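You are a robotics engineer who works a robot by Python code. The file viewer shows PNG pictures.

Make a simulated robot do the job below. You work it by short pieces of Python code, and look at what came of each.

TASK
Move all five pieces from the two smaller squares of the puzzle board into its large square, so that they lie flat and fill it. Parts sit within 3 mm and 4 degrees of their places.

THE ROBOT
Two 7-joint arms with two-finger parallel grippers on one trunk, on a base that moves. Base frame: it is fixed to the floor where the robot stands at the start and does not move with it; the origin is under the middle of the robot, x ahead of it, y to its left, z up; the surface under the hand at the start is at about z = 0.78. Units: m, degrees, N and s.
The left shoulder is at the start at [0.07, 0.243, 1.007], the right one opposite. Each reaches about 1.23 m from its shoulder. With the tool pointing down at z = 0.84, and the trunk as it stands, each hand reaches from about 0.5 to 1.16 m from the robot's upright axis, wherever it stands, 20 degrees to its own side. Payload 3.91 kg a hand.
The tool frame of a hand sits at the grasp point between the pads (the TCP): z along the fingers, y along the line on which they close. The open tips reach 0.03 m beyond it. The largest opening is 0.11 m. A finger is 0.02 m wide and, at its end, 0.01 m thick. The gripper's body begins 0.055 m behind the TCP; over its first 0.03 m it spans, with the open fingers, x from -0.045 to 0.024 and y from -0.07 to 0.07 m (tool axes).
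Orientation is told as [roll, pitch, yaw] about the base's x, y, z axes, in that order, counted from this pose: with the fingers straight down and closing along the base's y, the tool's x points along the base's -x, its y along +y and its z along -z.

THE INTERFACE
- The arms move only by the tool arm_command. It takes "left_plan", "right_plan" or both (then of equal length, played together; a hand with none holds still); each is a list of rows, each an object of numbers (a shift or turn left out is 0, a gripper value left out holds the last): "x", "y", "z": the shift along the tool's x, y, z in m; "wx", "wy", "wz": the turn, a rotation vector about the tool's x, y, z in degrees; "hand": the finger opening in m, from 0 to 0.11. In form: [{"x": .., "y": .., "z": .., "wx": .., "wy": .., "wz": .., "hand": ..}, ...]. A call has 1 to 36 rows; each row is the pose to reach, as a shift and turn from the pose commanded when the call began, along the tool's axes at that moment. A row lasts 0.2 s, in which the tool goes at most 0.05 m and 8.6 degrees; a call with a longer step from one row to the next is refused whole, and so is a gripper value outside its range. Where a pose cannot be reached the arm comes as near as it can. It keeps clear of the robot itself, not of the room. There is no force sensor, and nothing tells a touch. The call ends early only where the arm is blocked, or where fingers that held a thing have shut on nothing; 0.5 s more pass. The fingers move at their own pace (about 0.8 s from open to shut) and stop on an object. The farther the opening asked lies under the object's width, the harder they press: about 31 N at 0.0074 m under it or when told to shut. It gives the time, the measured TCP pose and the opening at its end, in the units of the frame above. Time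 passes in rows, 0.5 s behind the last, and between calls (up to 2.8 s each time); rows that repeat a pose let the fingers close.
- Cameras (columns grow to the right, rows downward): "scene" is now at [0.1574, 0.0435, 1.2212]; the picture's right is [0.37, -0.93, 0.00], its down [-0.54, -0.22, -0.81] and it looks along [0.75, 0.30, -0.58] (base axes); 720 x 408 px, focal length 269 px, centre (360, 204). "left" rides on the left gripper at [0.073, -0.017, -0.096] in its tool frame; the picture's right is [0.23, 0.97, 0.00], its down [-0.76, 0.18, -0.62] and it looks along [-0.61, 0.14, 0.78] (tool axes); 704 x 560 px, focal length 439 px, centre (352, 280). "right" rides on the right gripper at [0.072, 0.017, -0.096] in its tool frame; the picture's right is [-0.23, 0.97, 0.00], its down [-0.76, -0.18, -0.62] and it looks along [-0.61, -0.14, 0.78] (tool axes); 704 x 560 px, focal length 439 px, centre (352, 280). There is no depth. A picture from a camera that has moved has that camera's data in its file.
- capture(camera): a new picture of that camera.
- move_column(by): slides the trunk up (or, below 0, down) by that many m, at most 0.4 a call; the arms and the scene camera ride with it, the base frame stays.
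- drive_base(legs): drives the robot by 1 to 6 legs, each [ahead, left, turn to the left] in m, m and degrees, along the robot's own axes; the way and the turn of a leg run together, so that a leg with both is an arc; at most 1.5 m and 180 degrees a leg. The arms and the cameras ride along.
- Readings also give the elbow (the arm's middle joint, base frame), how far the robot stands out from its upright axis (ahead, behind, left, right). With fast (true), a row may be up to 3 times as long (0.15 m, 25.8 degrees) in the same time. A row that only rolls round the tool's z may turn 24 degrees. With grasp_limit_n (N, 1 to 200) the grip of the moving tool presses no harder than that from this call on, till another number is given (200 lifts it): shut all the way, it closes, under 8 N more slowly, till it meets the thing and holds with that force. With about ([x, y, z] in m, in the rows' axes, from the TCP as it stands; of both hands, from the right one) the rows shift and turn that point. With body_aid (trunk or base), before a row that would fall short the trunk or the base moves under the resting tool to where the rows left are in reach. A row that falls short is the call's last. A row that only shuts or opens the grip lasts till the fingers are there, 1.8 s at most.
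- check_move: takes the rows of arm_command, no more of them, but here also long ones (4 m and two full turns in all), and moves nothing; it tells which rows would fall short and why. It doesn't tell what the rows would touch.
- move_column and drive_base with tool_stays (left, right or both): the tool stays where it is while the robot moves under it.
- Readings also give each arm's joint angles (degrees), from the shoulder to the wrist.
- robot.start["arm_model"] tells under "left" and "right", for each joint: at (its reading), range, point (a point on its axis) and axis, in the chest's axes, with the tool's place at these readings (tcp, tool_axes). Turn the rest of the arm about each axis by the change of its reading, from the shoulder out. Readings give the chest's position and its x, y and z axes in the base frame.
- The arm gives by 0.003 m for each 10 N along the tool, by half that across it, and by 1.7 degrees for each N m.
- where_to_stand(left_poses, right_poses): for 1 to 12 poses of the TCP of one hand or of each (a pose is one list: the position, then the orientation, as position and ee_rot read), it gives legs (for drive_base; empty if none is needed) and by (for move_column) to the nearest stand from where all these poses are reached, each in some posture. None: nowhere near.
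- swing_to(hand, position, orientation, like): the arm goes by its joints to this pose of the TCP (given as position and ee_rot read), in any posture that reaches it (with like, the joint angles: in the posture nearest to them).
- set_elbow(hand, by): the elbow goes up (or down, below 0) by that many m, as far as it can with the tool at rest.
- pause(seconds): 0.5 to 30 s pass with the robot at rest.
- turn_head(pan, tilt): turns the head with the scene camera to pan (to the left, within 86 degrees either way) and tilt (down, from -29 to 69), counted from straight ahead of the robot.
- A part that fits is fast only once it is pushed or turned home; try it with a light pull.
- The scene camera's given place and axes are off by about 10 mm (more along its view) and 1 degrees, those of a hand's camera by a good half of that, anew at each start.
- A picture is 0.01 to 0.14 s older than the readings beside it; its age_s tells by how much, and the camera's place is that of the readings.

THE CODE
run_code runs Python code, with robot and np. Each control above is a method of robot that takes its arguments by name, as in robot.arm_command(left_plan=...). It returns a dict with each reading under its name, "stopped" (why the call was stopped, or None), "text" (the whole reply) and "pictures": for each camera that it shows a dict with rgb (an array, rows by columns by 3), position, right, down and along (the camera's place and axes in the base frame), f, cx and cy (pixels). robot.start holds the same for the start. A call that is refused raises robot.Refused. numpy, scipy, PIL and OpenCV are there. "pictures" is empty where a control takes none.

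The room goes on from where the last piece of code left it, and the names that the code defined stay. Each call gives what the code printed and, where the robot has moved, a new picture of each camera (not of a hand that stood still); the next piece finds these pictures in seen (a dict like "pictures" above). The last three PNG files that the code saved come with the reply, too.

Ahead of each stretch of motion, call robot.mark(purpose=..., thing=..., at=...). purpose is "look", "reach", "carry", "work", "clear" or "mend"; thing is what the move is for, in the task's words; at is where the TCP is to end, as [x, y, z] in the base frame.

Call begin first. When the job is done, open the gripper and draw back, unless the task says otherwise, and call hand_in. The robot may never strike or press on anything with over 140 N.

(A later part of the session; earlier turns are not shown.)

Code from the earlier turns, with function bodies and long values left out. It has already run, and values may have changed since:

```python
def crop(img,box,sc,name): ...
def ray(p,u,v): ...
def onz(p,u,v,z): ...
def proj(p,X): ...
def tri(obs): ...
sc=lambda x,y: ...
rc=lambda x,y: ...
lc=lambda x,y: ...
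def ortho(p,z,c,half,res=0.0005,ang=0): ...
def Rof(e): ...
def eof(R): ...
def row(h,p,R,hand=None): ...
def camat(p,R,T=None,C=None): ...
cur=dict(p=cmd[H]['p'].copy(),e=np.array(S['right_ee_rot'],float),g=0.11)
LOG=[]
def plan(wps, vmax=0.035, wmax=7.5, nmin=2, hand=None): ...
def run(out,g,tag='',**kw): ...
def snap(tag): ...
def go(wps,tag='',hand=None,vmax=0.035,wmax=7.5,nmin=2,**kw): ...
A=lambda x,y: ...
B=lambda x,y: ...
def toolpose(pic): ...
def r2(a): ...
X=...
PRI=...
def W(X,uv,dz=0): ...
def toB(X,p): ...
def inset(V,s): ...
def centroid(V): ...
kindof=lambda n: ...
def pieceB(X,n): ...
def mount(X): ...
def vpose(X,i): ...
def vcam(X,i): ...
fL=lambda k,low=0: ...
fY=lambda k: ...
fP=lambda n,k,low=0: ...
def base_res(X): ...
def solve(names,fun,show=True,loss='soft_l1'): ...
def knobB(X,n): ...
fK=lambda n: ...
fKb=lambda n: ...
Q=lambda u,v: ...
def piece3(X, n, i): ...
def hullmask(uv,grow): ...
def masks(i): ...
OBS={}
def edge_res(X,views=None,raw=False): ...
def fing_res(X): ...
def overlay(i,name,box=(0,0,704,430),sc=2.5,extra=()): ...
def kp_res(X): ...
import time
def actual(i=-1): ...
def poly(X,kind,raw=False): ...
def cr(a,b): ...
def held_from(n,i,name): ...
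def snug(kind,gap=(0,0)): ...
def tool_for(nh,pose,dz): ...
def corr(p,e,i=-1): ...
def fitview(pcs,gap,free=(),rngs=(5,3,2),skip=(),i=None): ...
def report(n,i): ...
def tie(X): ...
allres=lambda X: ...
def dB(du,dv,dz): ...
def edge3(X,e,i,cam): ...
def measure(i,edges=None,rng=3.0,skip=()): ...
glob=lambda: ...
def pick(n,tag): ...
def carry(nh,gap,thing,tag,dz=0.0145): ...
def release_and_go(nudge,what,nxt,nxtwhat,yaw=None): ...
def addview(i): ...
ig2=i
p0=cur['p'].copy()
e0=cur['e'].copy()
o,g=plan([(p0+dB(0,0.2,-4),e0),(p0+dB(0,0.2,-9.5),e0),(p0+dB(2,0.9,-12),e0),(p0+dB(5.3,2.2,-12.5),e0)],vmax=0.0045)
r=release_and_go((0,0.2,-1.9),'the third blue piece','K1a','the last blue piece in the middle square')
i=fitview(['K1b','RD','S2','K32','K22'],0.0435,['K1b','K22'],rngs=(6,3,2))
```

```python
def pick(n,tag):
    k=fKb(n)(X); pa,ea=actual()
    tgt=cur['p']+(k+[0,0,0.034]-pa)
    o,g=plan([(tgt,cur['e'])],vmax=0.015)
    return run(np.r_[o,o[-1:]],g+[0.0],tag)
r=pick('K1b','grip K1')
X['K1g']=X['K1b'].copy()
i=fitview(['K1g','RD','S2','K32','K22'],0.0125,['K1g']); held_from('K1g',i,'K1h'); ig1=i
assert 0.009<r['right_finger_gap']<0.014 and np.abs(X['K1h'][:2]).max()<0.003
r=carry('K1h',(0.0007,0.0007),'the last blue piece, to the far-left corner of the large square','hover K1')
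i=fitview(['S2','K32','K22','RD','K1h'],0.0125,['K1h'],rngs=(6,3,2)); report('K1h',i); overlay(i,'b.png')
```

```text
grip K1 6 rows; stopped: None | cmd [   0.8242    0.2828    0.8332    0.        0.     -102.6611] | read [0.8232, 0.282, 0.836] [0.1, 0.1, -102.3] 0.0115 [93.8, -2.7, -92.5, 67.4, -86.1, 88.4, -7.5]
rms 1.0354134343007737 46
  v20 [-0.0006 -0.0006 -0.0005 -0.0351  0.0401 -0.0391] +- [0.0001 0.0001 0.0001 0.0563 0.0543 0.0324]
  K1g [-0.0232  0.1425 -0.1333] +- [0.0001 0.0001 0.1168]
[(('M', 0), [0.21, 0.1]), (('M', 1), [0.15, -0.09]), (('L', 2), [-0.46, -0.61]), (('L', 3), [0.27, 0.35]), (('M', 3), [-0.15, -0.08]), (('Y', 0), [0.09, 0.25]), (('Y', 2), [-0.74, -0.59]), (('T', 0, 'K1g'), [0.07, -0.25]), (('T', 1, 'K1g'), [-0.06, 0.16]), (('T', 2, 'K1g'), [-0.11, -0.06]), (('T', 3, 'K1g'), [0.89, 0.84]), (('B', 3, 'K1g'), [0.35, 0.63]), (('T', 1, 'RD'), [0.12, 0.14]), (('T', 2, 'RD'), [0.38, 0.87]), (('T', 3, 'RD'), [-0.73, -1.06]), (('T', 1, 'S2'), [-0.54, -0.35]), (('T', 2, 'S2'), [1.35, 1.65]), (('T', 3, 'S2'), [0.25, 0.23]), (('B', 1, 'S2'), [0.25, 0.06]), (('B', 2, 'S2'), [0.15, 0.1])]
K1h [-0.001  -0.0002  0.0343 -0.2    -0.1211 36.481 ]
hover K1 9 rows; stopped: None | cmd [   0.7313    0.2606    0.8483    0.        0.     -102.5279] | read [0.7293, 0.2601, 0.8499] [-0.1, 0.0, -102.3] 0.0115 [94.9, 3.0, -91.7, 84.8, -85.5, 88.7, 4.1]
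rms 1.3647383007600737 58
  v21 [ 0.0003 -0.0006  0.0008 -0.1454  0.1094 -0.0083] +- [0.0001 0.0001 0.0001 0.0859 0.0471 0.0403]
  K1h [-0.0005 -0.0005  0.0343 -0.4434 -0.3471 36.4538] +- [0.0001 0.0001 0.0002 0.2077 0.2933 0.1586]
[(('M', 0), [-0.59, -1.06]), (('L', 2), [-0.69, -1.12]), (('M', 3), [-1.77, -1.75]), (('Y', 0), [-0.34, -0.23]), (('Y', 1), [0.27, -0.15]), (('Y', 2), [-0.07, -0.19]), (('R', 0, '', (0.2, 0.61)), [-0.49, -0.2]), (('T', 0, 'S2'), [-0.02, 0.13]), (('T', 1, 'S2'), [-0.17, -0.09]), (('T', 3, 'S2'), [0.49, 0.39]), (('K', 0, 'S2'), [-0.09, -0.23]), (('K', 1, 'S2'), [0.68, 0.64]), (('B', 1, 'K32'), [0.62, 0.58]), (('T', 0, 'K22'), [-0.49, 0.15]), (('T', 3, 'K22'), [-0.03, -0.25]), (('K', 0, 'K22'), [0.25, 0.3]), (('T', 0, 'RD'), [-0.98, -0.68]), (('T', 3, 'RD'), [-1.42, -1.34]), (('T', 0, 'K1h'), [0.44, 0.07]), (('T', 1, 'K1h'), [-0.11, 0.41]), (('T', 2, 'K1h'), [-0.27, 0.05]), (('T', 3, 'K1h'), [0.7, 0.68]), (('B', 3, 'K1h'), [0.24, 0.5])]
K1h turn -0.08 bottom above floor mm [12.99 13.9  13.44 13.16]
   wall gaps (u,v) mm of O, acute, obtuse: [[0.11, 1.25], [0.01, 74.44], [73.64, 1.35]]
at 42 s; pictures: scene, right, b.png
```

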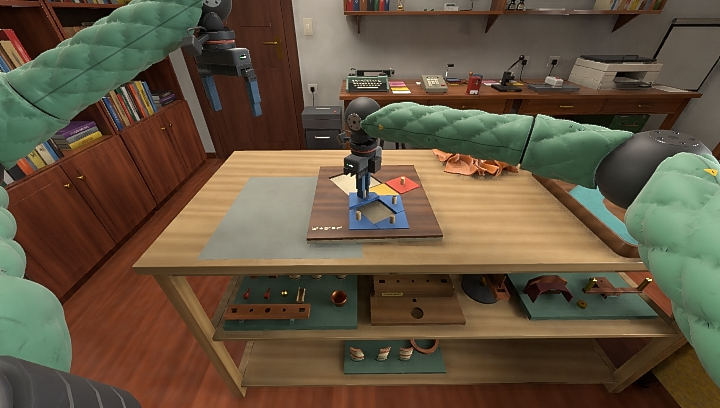

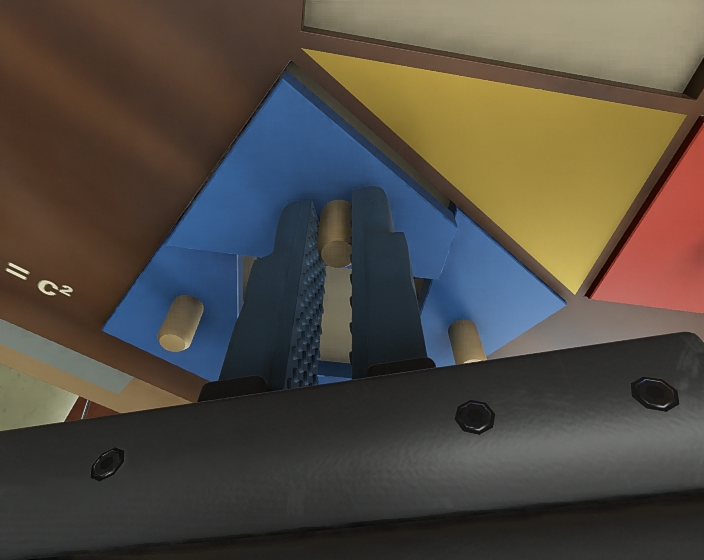

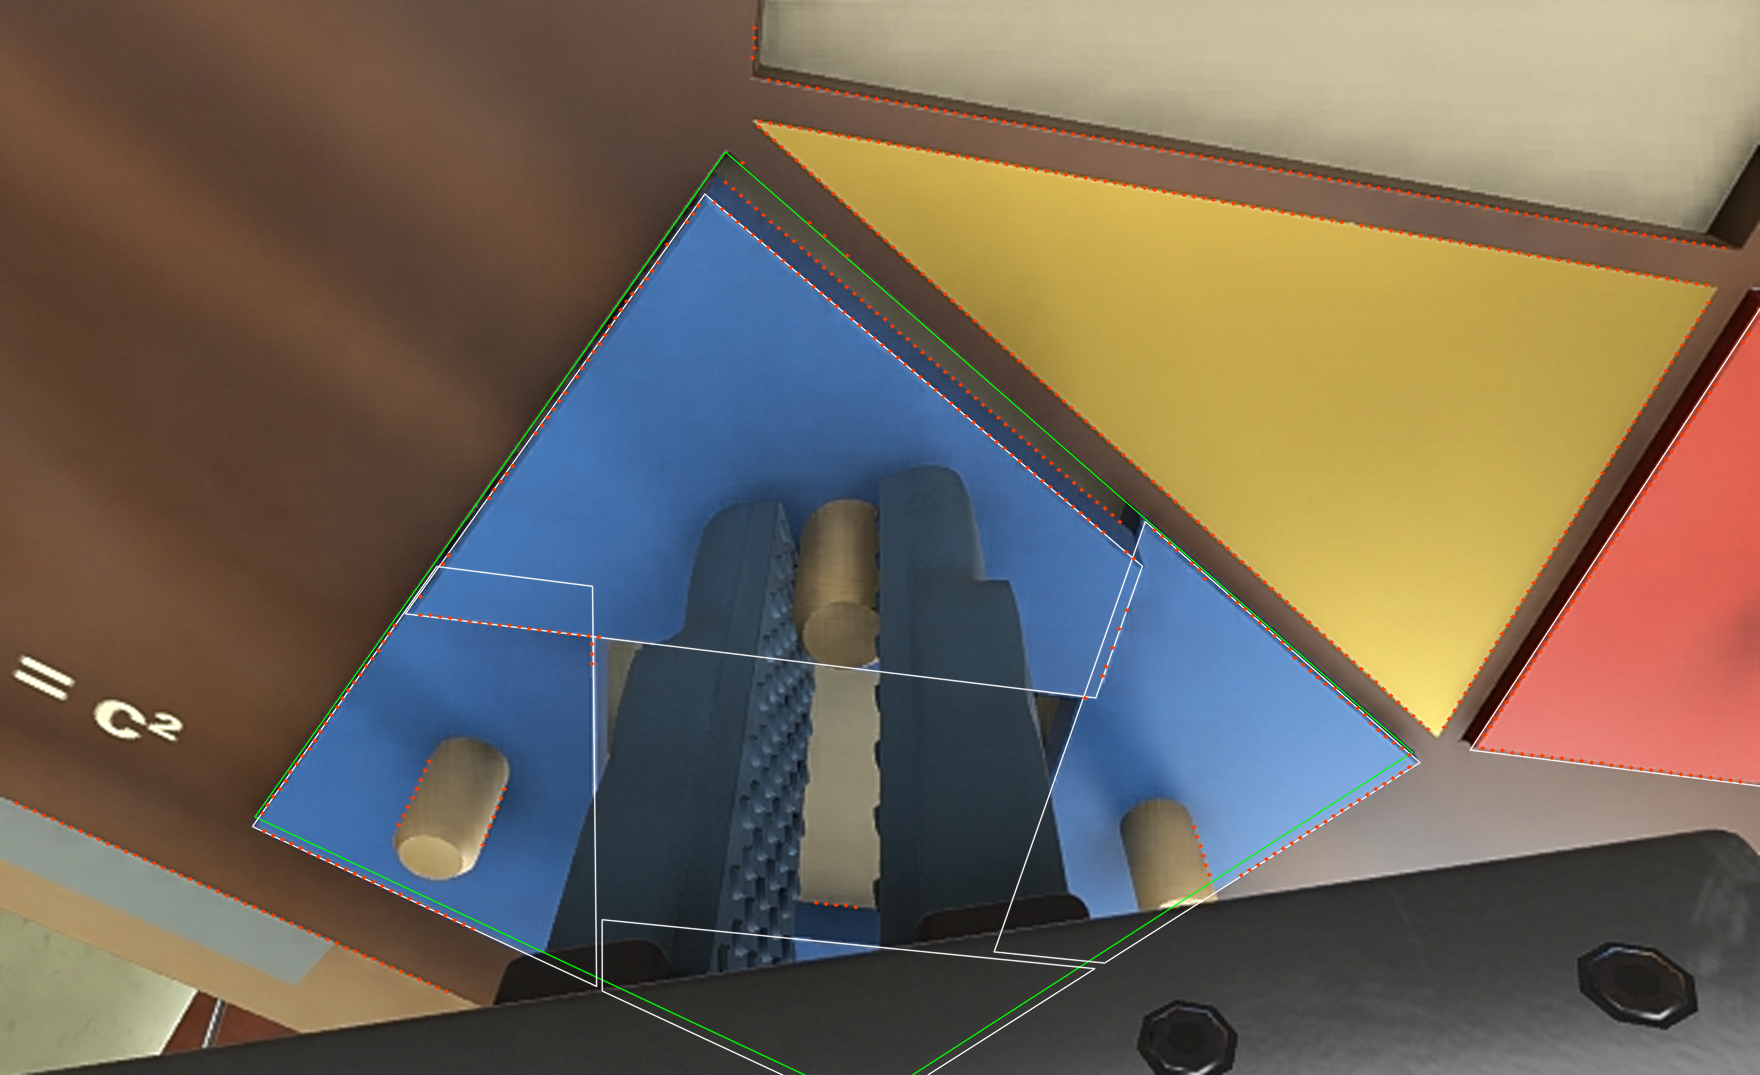

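```python
SH=['mT','mR','board','L','dep','up','yel','shape','knob','bev','rs','rim','med']
_vc={}
def edge_res_c(X):
    out=[]
    for i in OBS:
        key=(i,id(OBS[i]))+tuple(X[n].tobytes() for n in SH+['v%d'%i]+LOG[i]['pcs']+['o'+kindof(n) for n in LOG[i]['pcs']])
        if key not in _vc: _vc[key]=edge_res(X,[i])
        out.append(_vc[key])
    return np.concatenate(out)
TIES=[('Sh','S1',3),('K3h','K3g',10),('K2h','K2g',ig2),('K1h','K1g',ig1)]
for n in('K3h','K2h','K1h'): PRI[n]=(PRI[n][0],np.array([.002,.002,.003,1,1,1.]))
allres=lambda X:np.r_[edge_res_c(X),fing_res(X),kp_res(X),tie(X)]
def gn(names,fun,its=3):
    idx=np.cumsum([0]+[len(X[n]) for n in names])
    def un(x):
        Y=dict(X)
        for k,n in enumerate(names): Y[n]=x[idx[k]:idx[k+1]].copy()
        return Y
    def f(x):
        Y=un(x); return np.concatenate([fun(Y)]+[(Y[n]-PRI[n][0])/PRI[n][1] for n in names if n in PRI])
    x=np.concatenate([X[n] for n in names])
    for it in range(its):
        _vc.clear(); r0=f(x); J=np.stack([(f(x+1e-7*e)-r0)/1e-7 for e in np.eye(len(x))],1)
        w=(1+(r0/2)**2)**-0.25; J=J*w[:,None]; sc_=np.linalg.norm(J,axis=0)+1e-9
        x=x-np.linalg.lstsq(J/sc_,r0*w,rcond=1e-8)[0]/sc_; print(np.sqrt(np.mean(r0**2)),end=' ')
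    X.update(un(x))
t0=time.time(); gn(glob(),allres); print(time.time()-t0)
for n in SH+['K1h']: print(n,X[n])
def gaps(nh,i,others):
    A_=toB(X,piece3(X,nh,i)[1])
    for n in others:
        B_=pieceB(X,n); best=(-9,None)
        for Pp,Qq,sg in((A_,B_,1),(B_,A_,-1)):
            for k in range(4):
                d=Pp[(k+1)%4]-Pp[k]; nn=np.array([d[1],-d[0]])/np.linalg.norm(d); g=((Qq-Pp[k])@nn).min()
                if g>best[0]: best=(g,nn*sg)
        print('   gap to',n,round(best[0]*1e3,2),'towards',best[1].round(2))
for n in('S2','K32','K22','K1h'): report(n,21)
gaps('K1h',21,['S2','K22'])
for j in sorted(OBS): print(j,LOG[j]['tag'],((actual(j)[0]-LOG[j]['cp'])*1e3).round(1),'uv',((toB(X,actual(j)[0])-toB(X,LOG[j]['cp']))*1e3).round(1),(actual(j)[1]-LOG[j]['ce']).round(2))
```

```text
1.014480948862097 0.7094731724595934 0.7047748127883505 6.008296012878418
mT [-0.0002  0.0038  0.0005]
mR [ 0.068   0.3334 -0.2661]
board [ 0.6978  0.2073  0.7986 24.116 ]
L [0.0745]
dep [0.0076]
up [0.0025]
yel [-0.0742  0.0791  0.0744  0.0792  0.0333  0.1457]
shape [ 0.1483 31.7644  0.0004]
knob [0.0065 0.0223]
bev [0.]
rs [0.]
rim [-0.177   0.1529 -0.0998  0.2703]
med [-0.0563  0.1705  0.0636]
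K1h [-0.0003 -0.0005  0.0347 -0.3709 -0.3727 36.5846]
S2 turn 0.11 bottom above floor mm [0. 0. 0. 0.]
   wall gaps (u,v) mm of O, acute, obtuse: [[0.37, 0.53], [73.38, 0.67], [0.22, 74.05]]
K32 turn -0.19 bottom above floor mm [0. 0. 0. 0.]
   wall gaps (u,v) mm of O, acute, obtuse: [[0.29, -0.12], [0.05, 72.89], [73.81, 0.12]]
K22 turn -0.05 bottom above floor mm [0. 0. 0. 0.]
   wall gaps (u,v) mm of O, acute, obtuse: [[0.1, 0.17], [73.11, 0.11], [0.16, 73.69]]
K1h turn 0.03 bottom above floor mm [12.79 13.56 13.15 12.92]
   wall gaps (u,v) mm of O, acute, obtuse: [[0.23, 1.72], [0.27, 74.73], [73.75, 1.68]]
   gap to S2 0.2 towards [ 0.53 -0.85]
   gap to K22 2.68 towards [0.85 0.53]
0 start [-0.2 -0.5  0. ] uv [ 0.4 -0.4] [ 0.03 -0.05  0.08]
1 v1 [-1.1 -0.9  2.2] uv [ 0.4 -1.3] [ 0.25 -0.03 -0.15]
2 v2 [-0.9 -1.   2. ] uv [ 0.6 -1.3] [-0.    0.29 -0.24]
3 grip S [-0.6 -0.4  1.8] uv [ 0.1 -0.7] [0.01 0.22 0.21]
4 hover S [-1.5  0.1  1.8] uv [-0.7 -1.3] [-0.15 -0.19  0.3 ]
9 above K3 [-0.3 -1.4  1.5] uv [ 1.1 -0.8] [-0.07  0.04  0.16]
10 grip K3 [ 0.1 -0.1  1.3] uv [0.1 0.1] [-0.16 -0.04  0.06]
11 hover K3 [ 0.  -1.1  1.8] uv [ 1.  -0.4] [-0.24 -0.18  0.31]
12 down K3 [ 0.4 -0.6  1.7] uv [0.7 0.1] [0.   0.17 0.3 ]
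14 above K2 [-0.4  0.1  2.6] uv [-0.3 -0.3] [-0.12  0.07  0.15]
15 grip K2 [-0.4 -0.2  2.7] uv [ 0.  -0.5] [ 0.04 -0.07  0.19]
16 hover K2 [-0.8 -0.2  0.8] uv [-0.1 -0.8] [-0.04 -0.15  0.22]
17 down K2 [-1.6 -0.2  2. ] uv [-0.5 -1.5] [-0.2  -0.09  0.26]
18 open [-0.7 -0.4  1.3] uv [ 0.1 -0.8] [0.15 0.15 0.24]
19 above K1a [ 0.7 -1.3  2.4] uv [1.5 0.1] [0.06 0.11 0.25]
20 grip K1 [-0.3 -0.1  2.7] uv [-0.  -0.3] [0.23 0.22 0.18]
21 hover K1 [-1.7 -1.1  0.6] uv [ 0.3 -2. ] [-0.05 -0.06  0.09]
at 42 s; pictures: none, as the robot has not moved
```

```python
PRI['K1h']=(X['K1h'].copy(),np.array([.0003,.0003,.0001,.2,.2,.5]))
p0=cur['p'].copy();e0=cur['e'].copy()
o=np.array([np.r_[p0+dB(0.4,0.4,-1),e0],np.r_[p0+dB(0.5,0.5,-2.5),e0]])
r=run(o,[None]*2,'rim K1')
i=fitview(['S2','K32','K22','RD','K1h'],0.0125,['K1h']); report('K1h',i); gaps('K1h',i,['S2','K22'])
```

```text
rim K1 2 rows; stopped: None | cmd [   0.732     0.2604    0.8458    0.        0.     -102.5279] | read [0.7303, 0.2595, 0.8476] [0.0, 0.0, -102.3] 0.0115 [94.8, 3.1, -91.8, 84.7, -85.6, 88.6, 3.9]
rms 0.6309992838753622 56
  v22 [ 0.001   0.001   0.0012 -0.0401  0.0644  0.0134] +- [0.0001 0.0001 0.0001 0.0708 0.0377 0.0317]
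  K1h [-0.0004 -0.0004  0.0346 -0.4303 -0.4659 36.564 ] +- [0.0001 0.0001 0.0001 0.1606 0.1952 0.1273]
[(('M', 0), [-0.31, -0.32]), (('M', 3), [-0.25, -0.18]), (('Y', 0), [-0.25, -0.03]), (('Y', 1), [0.02, -0.08]), (('Y', 2), [0.13, 0.22]), (('R', 0, '', (0.21, 0.6)), [-0.2, -0.2]), (('T', 0, 'S2'), [-0.0, 0.05]), (('T', 1, 'S2'), [-0.28, -0.55]), (('T', 3, 'S2'), [-0.76, -0.16]), (('K', 0, 'S2'), [-0.04, -0.06]), (('K', 1, 'S2'), [0.18, -0.1]), (('B', 1, 'K32'), [0.25, 0.09]), (('T', 0, 'K22'), [-0.55, -0.37]), (('T', 3, 'K22'), [-0.07, -0.11]), (('K', 0, 'K22'), [-0.33, -0.16]), (('T', 0, 'RD'), [-0.21, -0.06]), (('T', 3, 'RD'), [-0.46, -0.4]), (('T', 0, 'K1h'), [0.09, 0.32]), (('T', 1, 'K1h'), [0.03, 0.28]), (('T', 2, 'K1h'), [0.55, 0.2]), (('T', 3, 'K1h'), [0.16, 0.27]), (('B', 3, 'K1h'), [0.06, 0.05])]
K1h turn 0.02 bottom above floor mm [11.16 11.98 11.54 11.3 ]
   wall gaps (u,v) mm of O, acute, obtuse: [[1.57, 0.36], [1.6, 73.37], [75.09, 0.33]]
   gap to S2 0.66 towards [ 0.53 -0.85]
   gap to K22 0.84 towards [0.85 0.53]
at 43 s; pictures: scene
```

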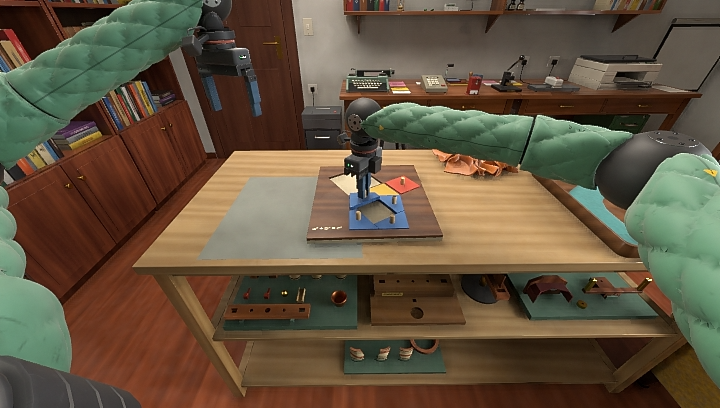

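```python
p0=cur['p'].copy()
o=np.array([np.r_[p0+dB(-0.4,-0.45,z),e0] for z in(-1.5,-4,-6.5)])
r=run(o,[None]*3,'in K1')
i=fitview(['S2','K32','K22','RD','K1h'],0.0125,['K1h']); report('K1h',i); gaps('K1h',i,['S2','K22']); overlay(i,'a.png')
```

```text
in K1 3 rows; stopped: None | cmd [   0.7314    0.2606    0.8393    0.        0.     -102.5279] | read [0.7303, 0.2602, 0.8409] [0.0, 0.0, -102.3] 0.0115 [94.5, 2.9, -92.1, 84.6, -85.9, 88.2, 4.0]
rms 0.6768341565444745 52
  v23 [ 0.0001 -0.0006 -0.0007  0.0337  0.0378  0.0085] +- [0.0001 0.0001 0.0001 0.0719 0.0358 0.0315]
  K1h [-0.0004 -0.0003  0.0346 -0.3681 -0.467  36.6573] +- [0.0001 0.0001 0.0001 0.1569 0.1994 0.1588]
[(('M', 0), [-0.25, -0.26]), (('M', 3), [-0.17, -0.23]), (('Y', 0), [-0.35, -0.08]), (('Y', 1), [0.05, -0.1]), (('Y', 2), [0.17, 0.26]), (('R', 0, '', (0.22, 0.54)), [-0.17, -0.17]), (('T', 0, 'S2'), [0.06, 0.13]), (('T', 1, 'S2'), [-0.25, -0.43]), (('T', 3, 'S2'), [-0.89, -0.14]), (('K', 0, 'S2'), [0.02, 0.02]), (('K', 1, 'S2'), [0.07, -0.02]), (('T', 0, 'K22'), [-0.74, -1.13]), (('T', 3, 'K22'), [-0.02, -0.07]), (('K', 0, 'K22'), [0.02, -0.17]), (('T', 0, 'RD'), [-0.23, -0.02]), (('T', 3, 'RD'), [-0.49, -0.46]), (('T', 0, 'K1h'), [0.22, 0.54]), (('T', 1, 'K1h'), [0.01, 0.27]), (('T', 2, 'K1h'), [0.29, 0.18]), (('T', 3, 'K1h'), [-0.12, 0.16])]
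K1h turn 0.13 bottom above floor mm [4.32 5.09 4.81 4.56]
   wall gaps (u,v) mm of O, acute, obtuse: [[0.19, 0.19], [0.35, 73.2], [73.71, 0.02]]
   gap to S2 1.49 towards [ 0.53 -0.85]
   gap to K22 1.81 towards [0.85 0.53]
at 43 s; pictures: scene, right, a.png
```

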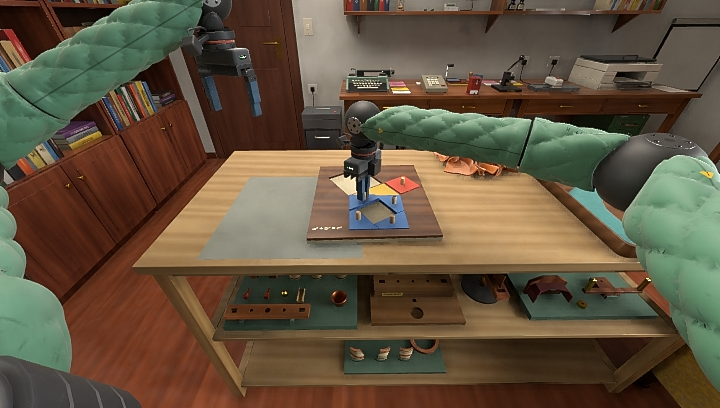

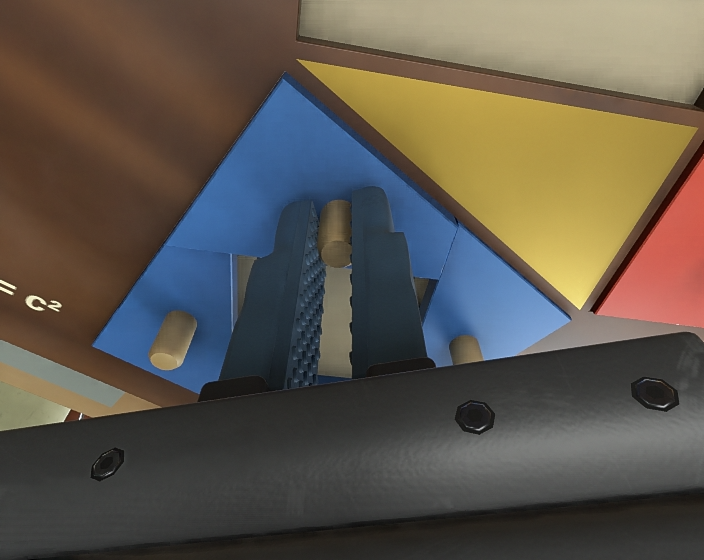

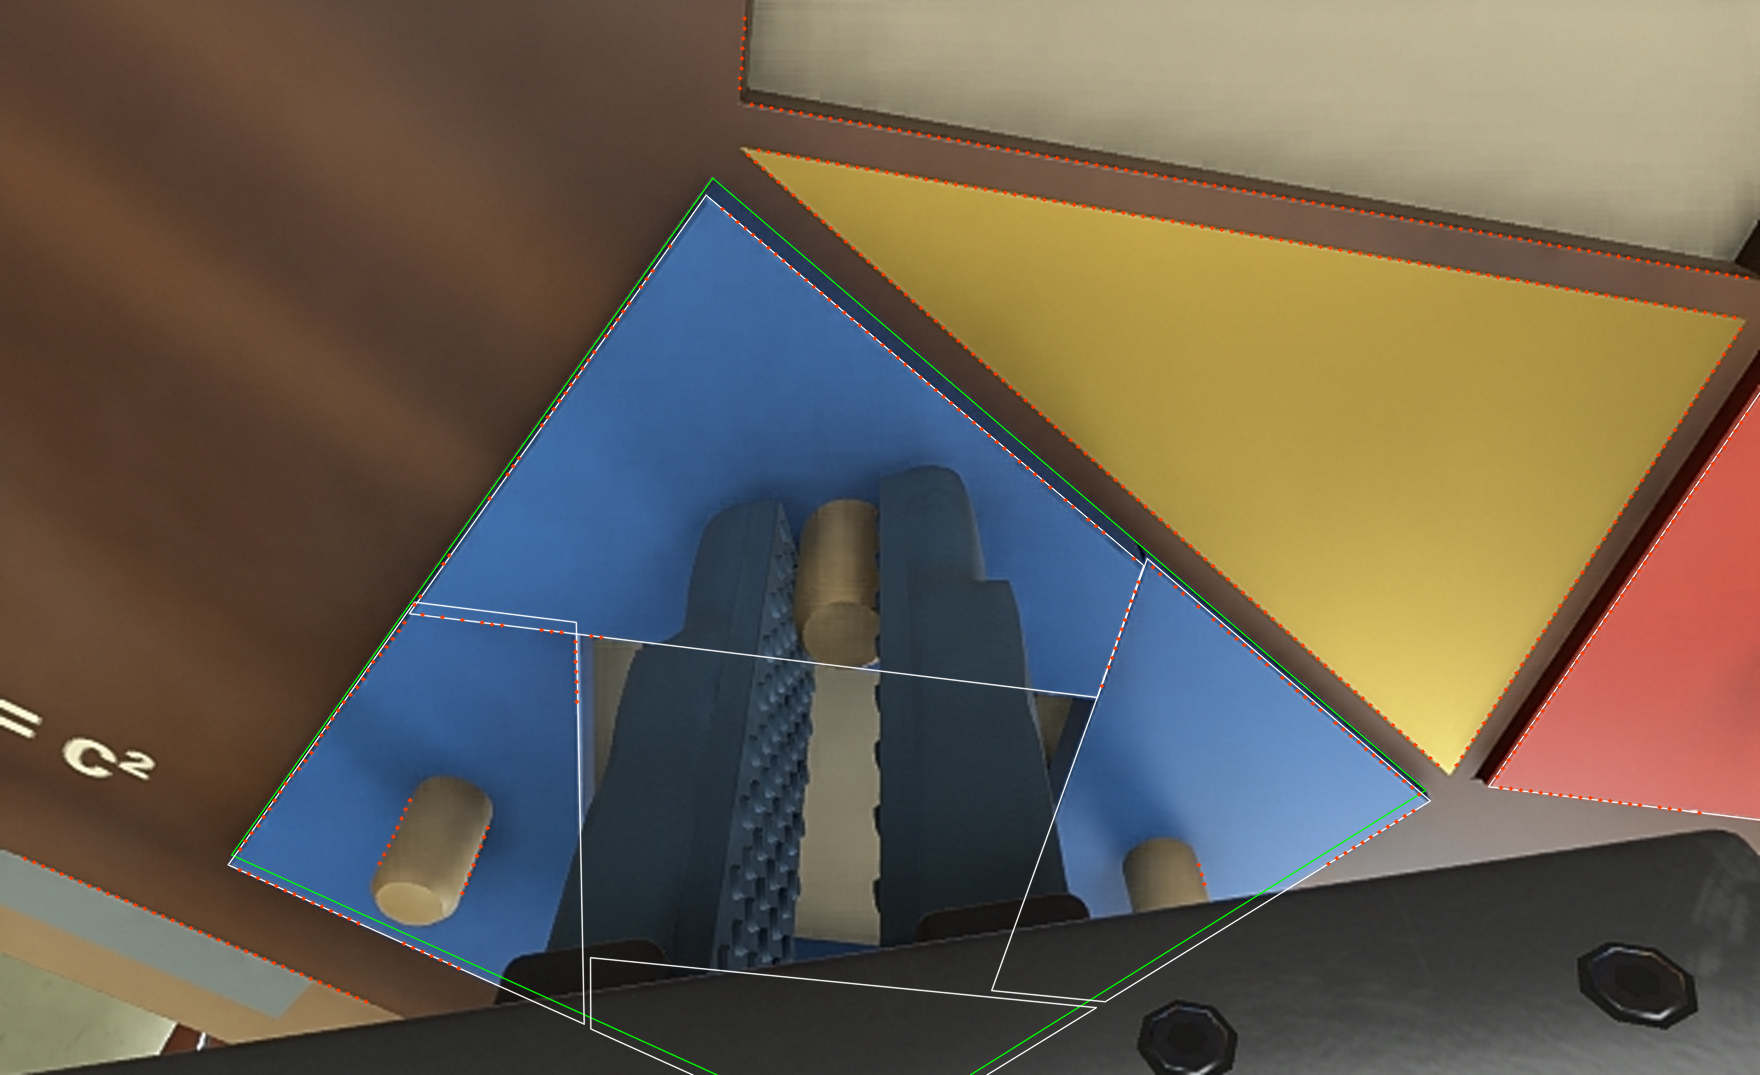

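```python
p0=cur['p'].copy()
o=np.array([np.r_[p0+dB(-0.2,0.2,z),e0] for z in(-2.3,-4.4)])
r=run(o,[None]*2,'down K1')
i=fitview(['S2','K32','K22','RD','K1h'],0.0125,['K1h']); report('K1h',i)
h=(piece3(X,'K1h',i)[1][:,2]-X['board'][2]+X['dep'][0]).min()*1e3
assert h<2
r=release_and_go((0,0,-max(h,0)),'the last blue piece','RD','the red square')
X['K12']=snug('K1',(0.0002,0.0002)); PRI['K12']=(X['K12'].copy(),np.array([.001,.001,.7]))
i=fitview(['S2','K32','RD','K22','K12'],0.0438,['K12'],i=len(LOG)-2); report('K12',i)
i=fitview(['RD','S2','K32','K22','K12'],0.0435,[],rngs=(6,3,2)); overlay(i,'a.png'); print(i,fKb('RD')(X),actual())
```

```text
down K1 2 rows; stopped: None | cmd [   0.7315    0.2608    0.8349    0.        0.     -102.5279] | read [0.7302, 0.2607, 0.8372] [-0.1, 0.0, -102.3] 0.0115 [94.3, 2.9, -92.2, 84.6, -86.1, 88.0, 3.9]
rms 0.7808411901877176 54
  v24 [ 0.0006 -0.0002 -0.0005  0.004   0.0239 -0.0365] +- [0.0001 0.0001 0.0001 0.0722 0.0349 0.0313]
  K1h [-0.0004 -0.0003  0.0346 -0.2326 -0.5172 36.6309] +- [0.0001 0.0001 0.0001 0.1613 0.2051 0.1483]
[(('M', 0), [-0.23, -0.3]), (('M', 3), [-0.35, -0.26]), (('Y', 0), [-0.34, -0.04]), (('Y', 1), [-0.04, -0.08]), (('Y', 2), [0.14, 0.28]), (('R', 0, '', (0.22, 0.52)), [-0.17, -0.2]), (('T', 0, 'S2'), [0.09, 0.15]), (('T', 1, 'S2'), [-0.45, -0.43]), (('T', 3, 'S2'), [-0.6, -0.11]), (('B', 1, 'S2'), [-0.69, -0.81]), (('K', 0, 'S2'), [-0.02, -0.07]), (('K', 1, 'S2'), [0.08, 0.06]), (('T', 0, 'K22'), [-0.83, -1.22]), (('T', 1, 'K22'), [-0.68, -0.56]), (('T', 3, 'K22'), [-0.14, -0.08]), (('T', 0, 'RD'), [-0.1, -0.25]), (('T', 3, 'RD'), [-0.52, -0.44]), (('T', 0, 'K1h'), [0.42, 0.69]), (('T', 1, 'K1h'), [-0.06, 0.31]), (('T', 2, 'K1h'), [0.35, 0.44]), (('T', 3, 'K1h'), [-0.14, -0.03])]
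K1h turn 0.10 bottom above floor mm [0.46 1.18 1.04 0.78]
   wall gaps (u,v) mm of O, acute, obtuse: [[0.66, 0.11], [0.78, 73.12], [74.18, -0.02]]
open 2 rows; stopped: None | cmd [   0.7315    0.2608    0.8345    0.        0.     -102.5279] | read [0.7316, 0.2599, 0.8357] [0.0, -0.2, -102.4] 0.0437 [94.2, 2.8, -92.3, 84.5, -86.0, 88.1, 3.9]
above RD 9 rows; stopped: None | cmd [   0.8602    0.1801    0.8696    0.        0.     -102.5279] | read [0.8593, 0.1794, 0.8704] [-0.1, -0.2, -102.4] 0.0437 [95.4, 6.3, -91.1, 71.8, -85.1, 90.8, -12.1]
rms 0.7586787005463772 51
  v25 [-0.0011  0.0005 -0.0002  0.0018  0.1109 -0.0717] +- [0.0001 0.0001 0.0001 0.0711 0.0358 0.0316]
  K12 [-0.0408  0.048  -0.0276] +- [0.0001 0.0001 0.1381]
[(('M', 0), [-0.36, -0.28]), (('M', 3), [-0.29, -0.2]), (('Y', 0), [-0.28, -0.1]), (('Y', 1), [-0.01, -0.09]), (('Y', 2), [0.14, 0.14]), (('R', 0, '', (0.23, 0.51)), [-0.25, -0.3]), (('T', 0, 'S2'), [-0.0, 0.06]), (('T', 2, 'S2'), [0.91, 0.88]), (('T', 3, 'S2'), [-0.36, -0.26]), (('B', 1, 'K32'), [0.13, 0.13]), (('T', 0, 'RD'), [-0.24, -0.2]), (('T', 3, 'RD'), [-0.54, -0.42]), (('T', 0, 'K22'), [-0.75, -1.0]), (('T', 1, 'K22'), [-0.58, -0.59]), (('T', 3, 'K22'), [-0.14, -0.14]), (('B', 1, 'K22'), [-0.14, -0.1]), (('T', 0, 'K12'), [0.64, 0.54]), (('T', 1, 'K12'), [0.46, 0.23]), (('T', 3, 'K12'), [0.25, 0.34]), (('K', 0, 'K12'), [0.5, 0.1]), (('K', 1, 'K12'), [-0.23, -0.29])]
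K12 turn -0.03 bottom above floor mm [0. 0. 0. 0.]
   wall gaps (u,v) mm of O, acute, obtuse: [[0.56, 0.09], [0.53, 73.1], [74.08, 0.12]]
rms 0.9078094624697591 62
  v26 [ 0.0003 -0.0004 -0.0006  0.0881 -0.02   -0.1314] +- [0.0001 0.0001 0.0001 0.0702 0.0472 0.0323]
[(('M', 0), [-0.13, -0.22]), (('M', 1), [-0.66, 0.05]), (('Y', 0), [-0.2, 0.02]), (('Y', 1), [0.14, 0.34]), (('Y', 2), [0.1, 0.33]), (('R', 0, '', (0.61, 0.86)), [-0.29, -0.26]), (('R', 1, '', (0.11, 0.95)), [-0.39, 1.01]), (('T', 0, 'RD'), [0.23, 0.2]), (('T', 1, 'RD'), [-0.56, -0.56]), (('T', 2, 'RD'), [0.73, 0.83]), (('T', 3, 'RD'), [0.28, 0.22]), (('K', 0, 'RD'), [0.17, -0.07]), (('K', 1, 'RD'), [-0.05, 0.13]), (('T', 0, 'K32'), [0.38, 0.24]), (('T', 1, 'K32'), [0.83, 0.8]), (('T', 3, 'K32'), [0.09, 0.08]), (('B', 1, 'K32'), [0.1, 0.18]), (('K', 0, 'K32'), [0.08, 0.01]), (('K', 1, 'K32'), [0.17, 0.22]), (('T', 0, 'K22'), [0.38, 0.58]), (('T', 1, 'K22'), [0.49, 0.43]), (('T', 2, 'K22'), [0.12, 0.13]), (('T', 3, 'K22'), [0.16, 0.21]), (('K', 0, 'K22'), [0.56, 0.58]), (('K', 1, 'K22'), [-0.29, -0.36]), (('T', 1, 'K12'), [0.37, 0.49]), (('T', 2, 'K12'), [0.5, 0.59]), (('T', 3, 'K12'), [0.3, 0.38])]
26 [0.8589 0.1795 0.8012] (array([0.8604, 0.1787, 0.8716]), array([  -0.1507,   -0.0577, -102.5058]))
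at 47 s; pictures: scene, right, a.png
```

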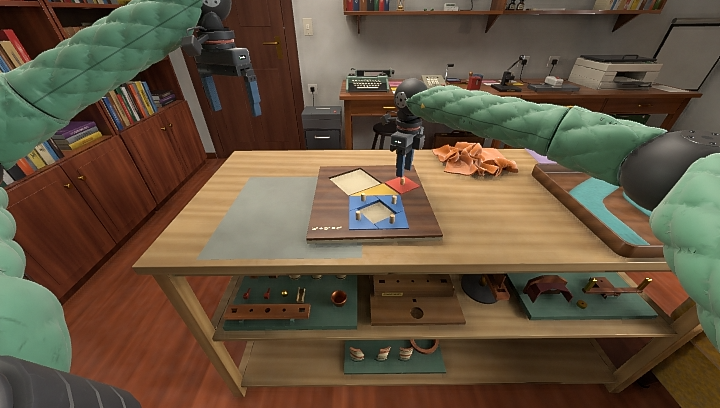

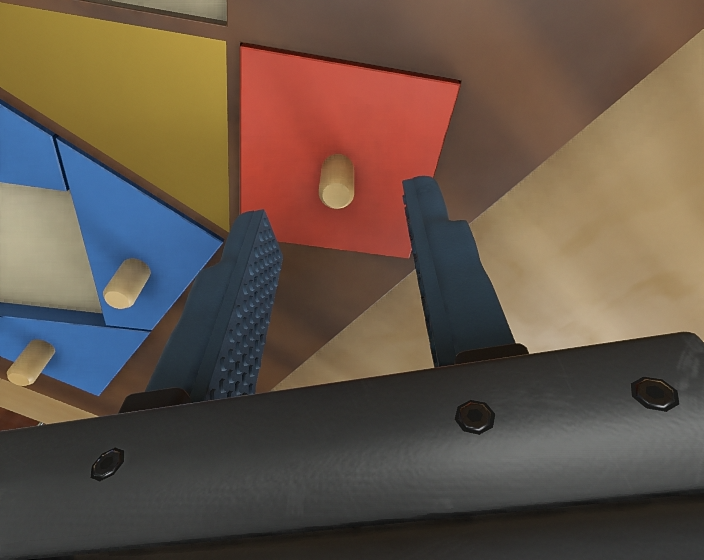

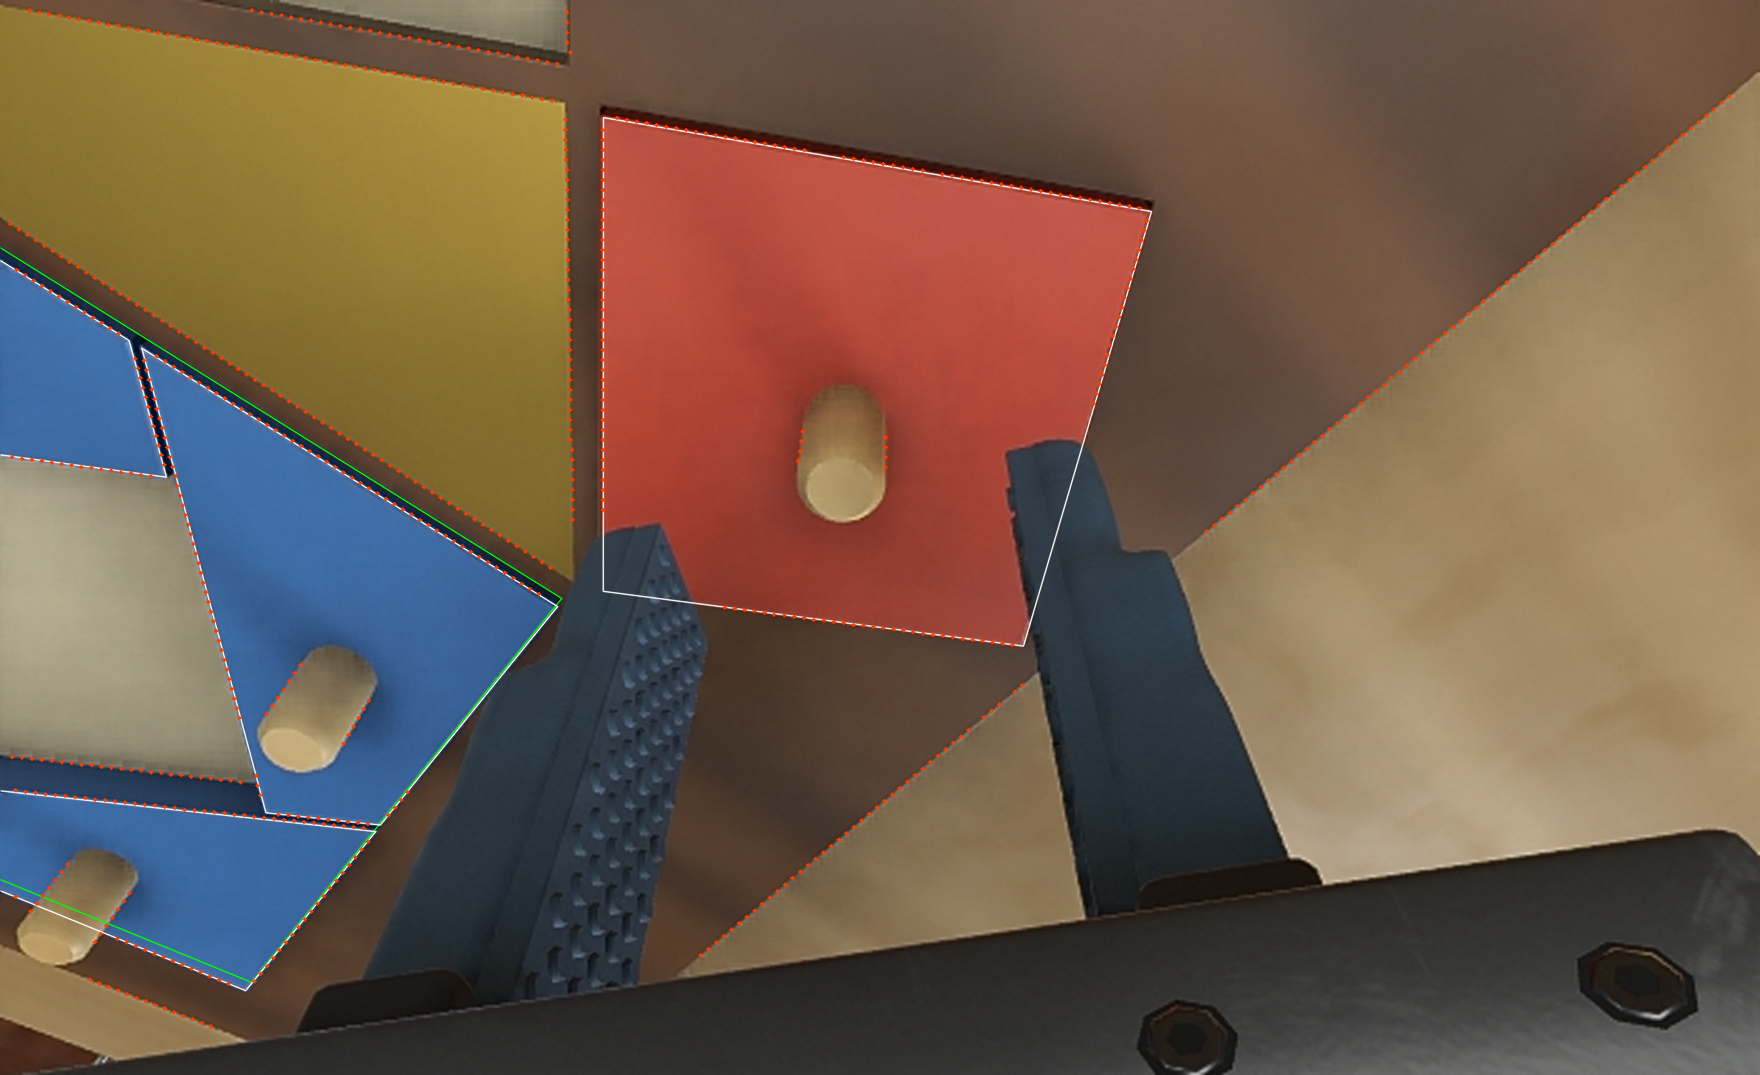

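```python
r=pick('RD','grip RD')
X['RDg']=X['RD'].copy()
BL=['S2','K32','K22','K12']
i=fitview(['RDg']+BL,0.0125,['RDg']); held_from('RDg',i,'RDh'); igr=i
assert 0.009<r['right_finger_gap']<0.014 and np.abs(X['RDh'][:2]).max()<0.003
OFF=np.array([0.0006,0.0005,-0.0015])
p,e=tool_for('RDh',snug('RD',(0.0002,0.0001)),0.0145); pc=p+OFF; ec=np.array([0,0,e[2]-0.2]); print(ec)
robot.mark(purpose='carry',thing='the red square, to the middle of the large square',at=[float(v) for v in p-[0,0,0.0145]])
p0=cur['p'].copy(); e0=cur['e'].copy(); d=(pc-p0)*[1,1,0]; u=d/np.linalg.norm(d)
o1=np.array([np.r_[p0+[0,0,h],e0] for h in (0.004,0.012)])
cur['p']=o1[-1,:3].copy()
o,g=plan([(p0+[0,0,0.03],e0),(p0+u*0.015+[0,0,0.048],e0),(p0+d-u*0.015+[0,0,0.05],ec),(p0+d+[0,0,0.04],ec)],vmax=0.03)
cur['p']=p0
o=np.r_[o1,o,[np.r_[pc+[0,0,h],ec] for h in(0.014,0.005,0)]]
r=run(o,[None]*len(o),'hover RD')
i=fitview(BL+['RDh'],0.0125,['RDh'],rngs=(6,3,2)); report('RDh',i); gaps('RDh',i,BL); overlay(i,'b.png')
```

```text
grip RD 6 rows; stopped: None | cmd [   0.8588    0.1809    0.8332    0.        0.     -102.5279] | read [0.8573, 0.18, 0.8339] [-0.1, -0.3, -102.4] 0.0115 [93.4, 6.2, -92.2, 72.2, -86.5, 89.0, -11.7]
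rms 0.8494264679437192 50
  v27 [-0.0003  0.0004 -0.0006  0.001   0.035  -0.1119] +- [0.0001 0.0001 0.0001 0.0728 0.0423 0.0338]
  RDg [ 0.091   0.1351 -0.1515] +- [0.0001 0.0001 0.1079]
[(('M', 0), [0.0, -0.29]), (('M', 1), [0.33, 0.1]), (('Y', 0), [-0.18, 0.05]), (('Y', 1), [-0.07, 0.12]), (('Y', 2), [0.03, 0.19]), (('R', 1, '', (0.32, 0.89)), [-0.71, 0.36]), (('T', 0, 'RDg'), [0.8, 0.84]), (('T', 1, 'RDg'), [0.04, -0.12]), (('T', 2, 'RDg'), [0.4, 0.17]), (('T', 3, 'RDg'), [-0.14, 0.06]), (('T', 0, 'K32'), [0.14, 0.18]), (('T', 1, 'K32'), [0.96, 1.01]), (('B', 1, 'K32'), [-0.21, -0.09]), (('K', 0, 'K32'), [0.03, 0.1]), (('T', 0, 'K22'), [0.6, 0.74]), (('T', 1, 'K22'), [0.56, 0.38]), (('T', 2, 'K22'), [0.11, 0.13]), (('T', 3, 'K22'), [0.09, 0.14]), (('K', 0, 'K22'), [0.5, 0.49]), (('K', 1, 'K22'), [-0.2, -0.26]), (('T', 1, 'K12'), [0.45, 0.39]), (('T', 2, 'K12'), [0.67, 0.72])]
RDh [-0.0005 -0.0003  0.0335  0.1574  0.2423 36.453 ]
[   0.        0.     -102.5367]
hover RD 14 rows; stopped: None | cmd [   0.6989    0.2085    0.8476    0.        0.     -102.5367] | read [0.6972, 0.2092, 0.8478] [-0.1, -0.3, -102.4] 0.0115 [95.4, 8.9, -91.9, 94.0, -85.1, 88.5, 7.4]
rms 0.9103517860868606 66
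  v28 [ 0.0007 -0.0004  0.001   0.0573 -0.0171  0.0318] +- [0.0001 0.0001 0.0001 0.0604 0.0466 0.0358]
  RDh [-0.0005 -0.0003  0.0333  0.012  -0.0361 36.4496] +- [0.0001 0.0001 0.0001 0.2694 0.2039 0.1002]
[(('Y', 0), [-0.17, -0.25]), (('Y', 1), [0.17, 0.17]), (('R', 0, '', (0.27, 0.88)), [0.07, -0.15]), (('R', 1, '', (0.09, 0.44)), [-0.57, -0.38]), (('T', 0, 'S2'), [0.13, 0.1]), (('T', 2, 'S2'), [0.91, 0.96]), (('T', 3, 'S2'), [-0.8, 0.32]), (('K', 0, 'S2'), [-0.34, -0.31]), (('K', 1, 'S2'), [0.34, 0.31]), (('T', 0, 'K32'), [0.21, 0.12]), (('T', 1, 'K32'), [1.04, 1.23]), (('K', 0, 'K32'), [-0.19, 0.2]), (('T', 0, 'K22'), [0.22, -1.44]), (('T', 1, 'K22'), [-0.64, -0.61]), (('T', 2, 'K22'), [0.24, 0.13]), (('T', 3, 'K22'), [0.0, 0.02]), (('K', 0, 'K22'), [-0.17, -0.29]), (('K', 1, 'K22'), [-0.02, 0.1]), (('T', 0, 'K12'), [-0.17, -0.17]), (('T', 1, 'K12'), [0.08, -0.19]), (('T', 2, 'K12'), [-0.48, -0.29]), (('T', 3, 'K12'), [-0.61, -0.52]), (('T', 0, 'RDh'), [0.22, -0.06]), (('T', 1, 'RDh'), [0.13, 0.06]), (('T', 2, 'RDh'), [0.5, 0.24]), (('T', 3, 'RDh'), [-0.01, 0.26]), (('B', 2, 'RDh'), [0.14, 0.42])]
RDh turn -0.01 bottom above floor mm [13.95 13.9  13.59 13.64]
   centre mm [-0.4462 -0.1937]
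   gap to S2 0.82 towards [-0.85 -0.53]
   gap to K32 1.74 towards [ 0.53 -0.85]
   gap to K22 2.18 towards [0.85 0.53]
   gap to K12 1.46 towards [-0.53  0.85]
at 52 s; pictures: scene, right, b.png
```

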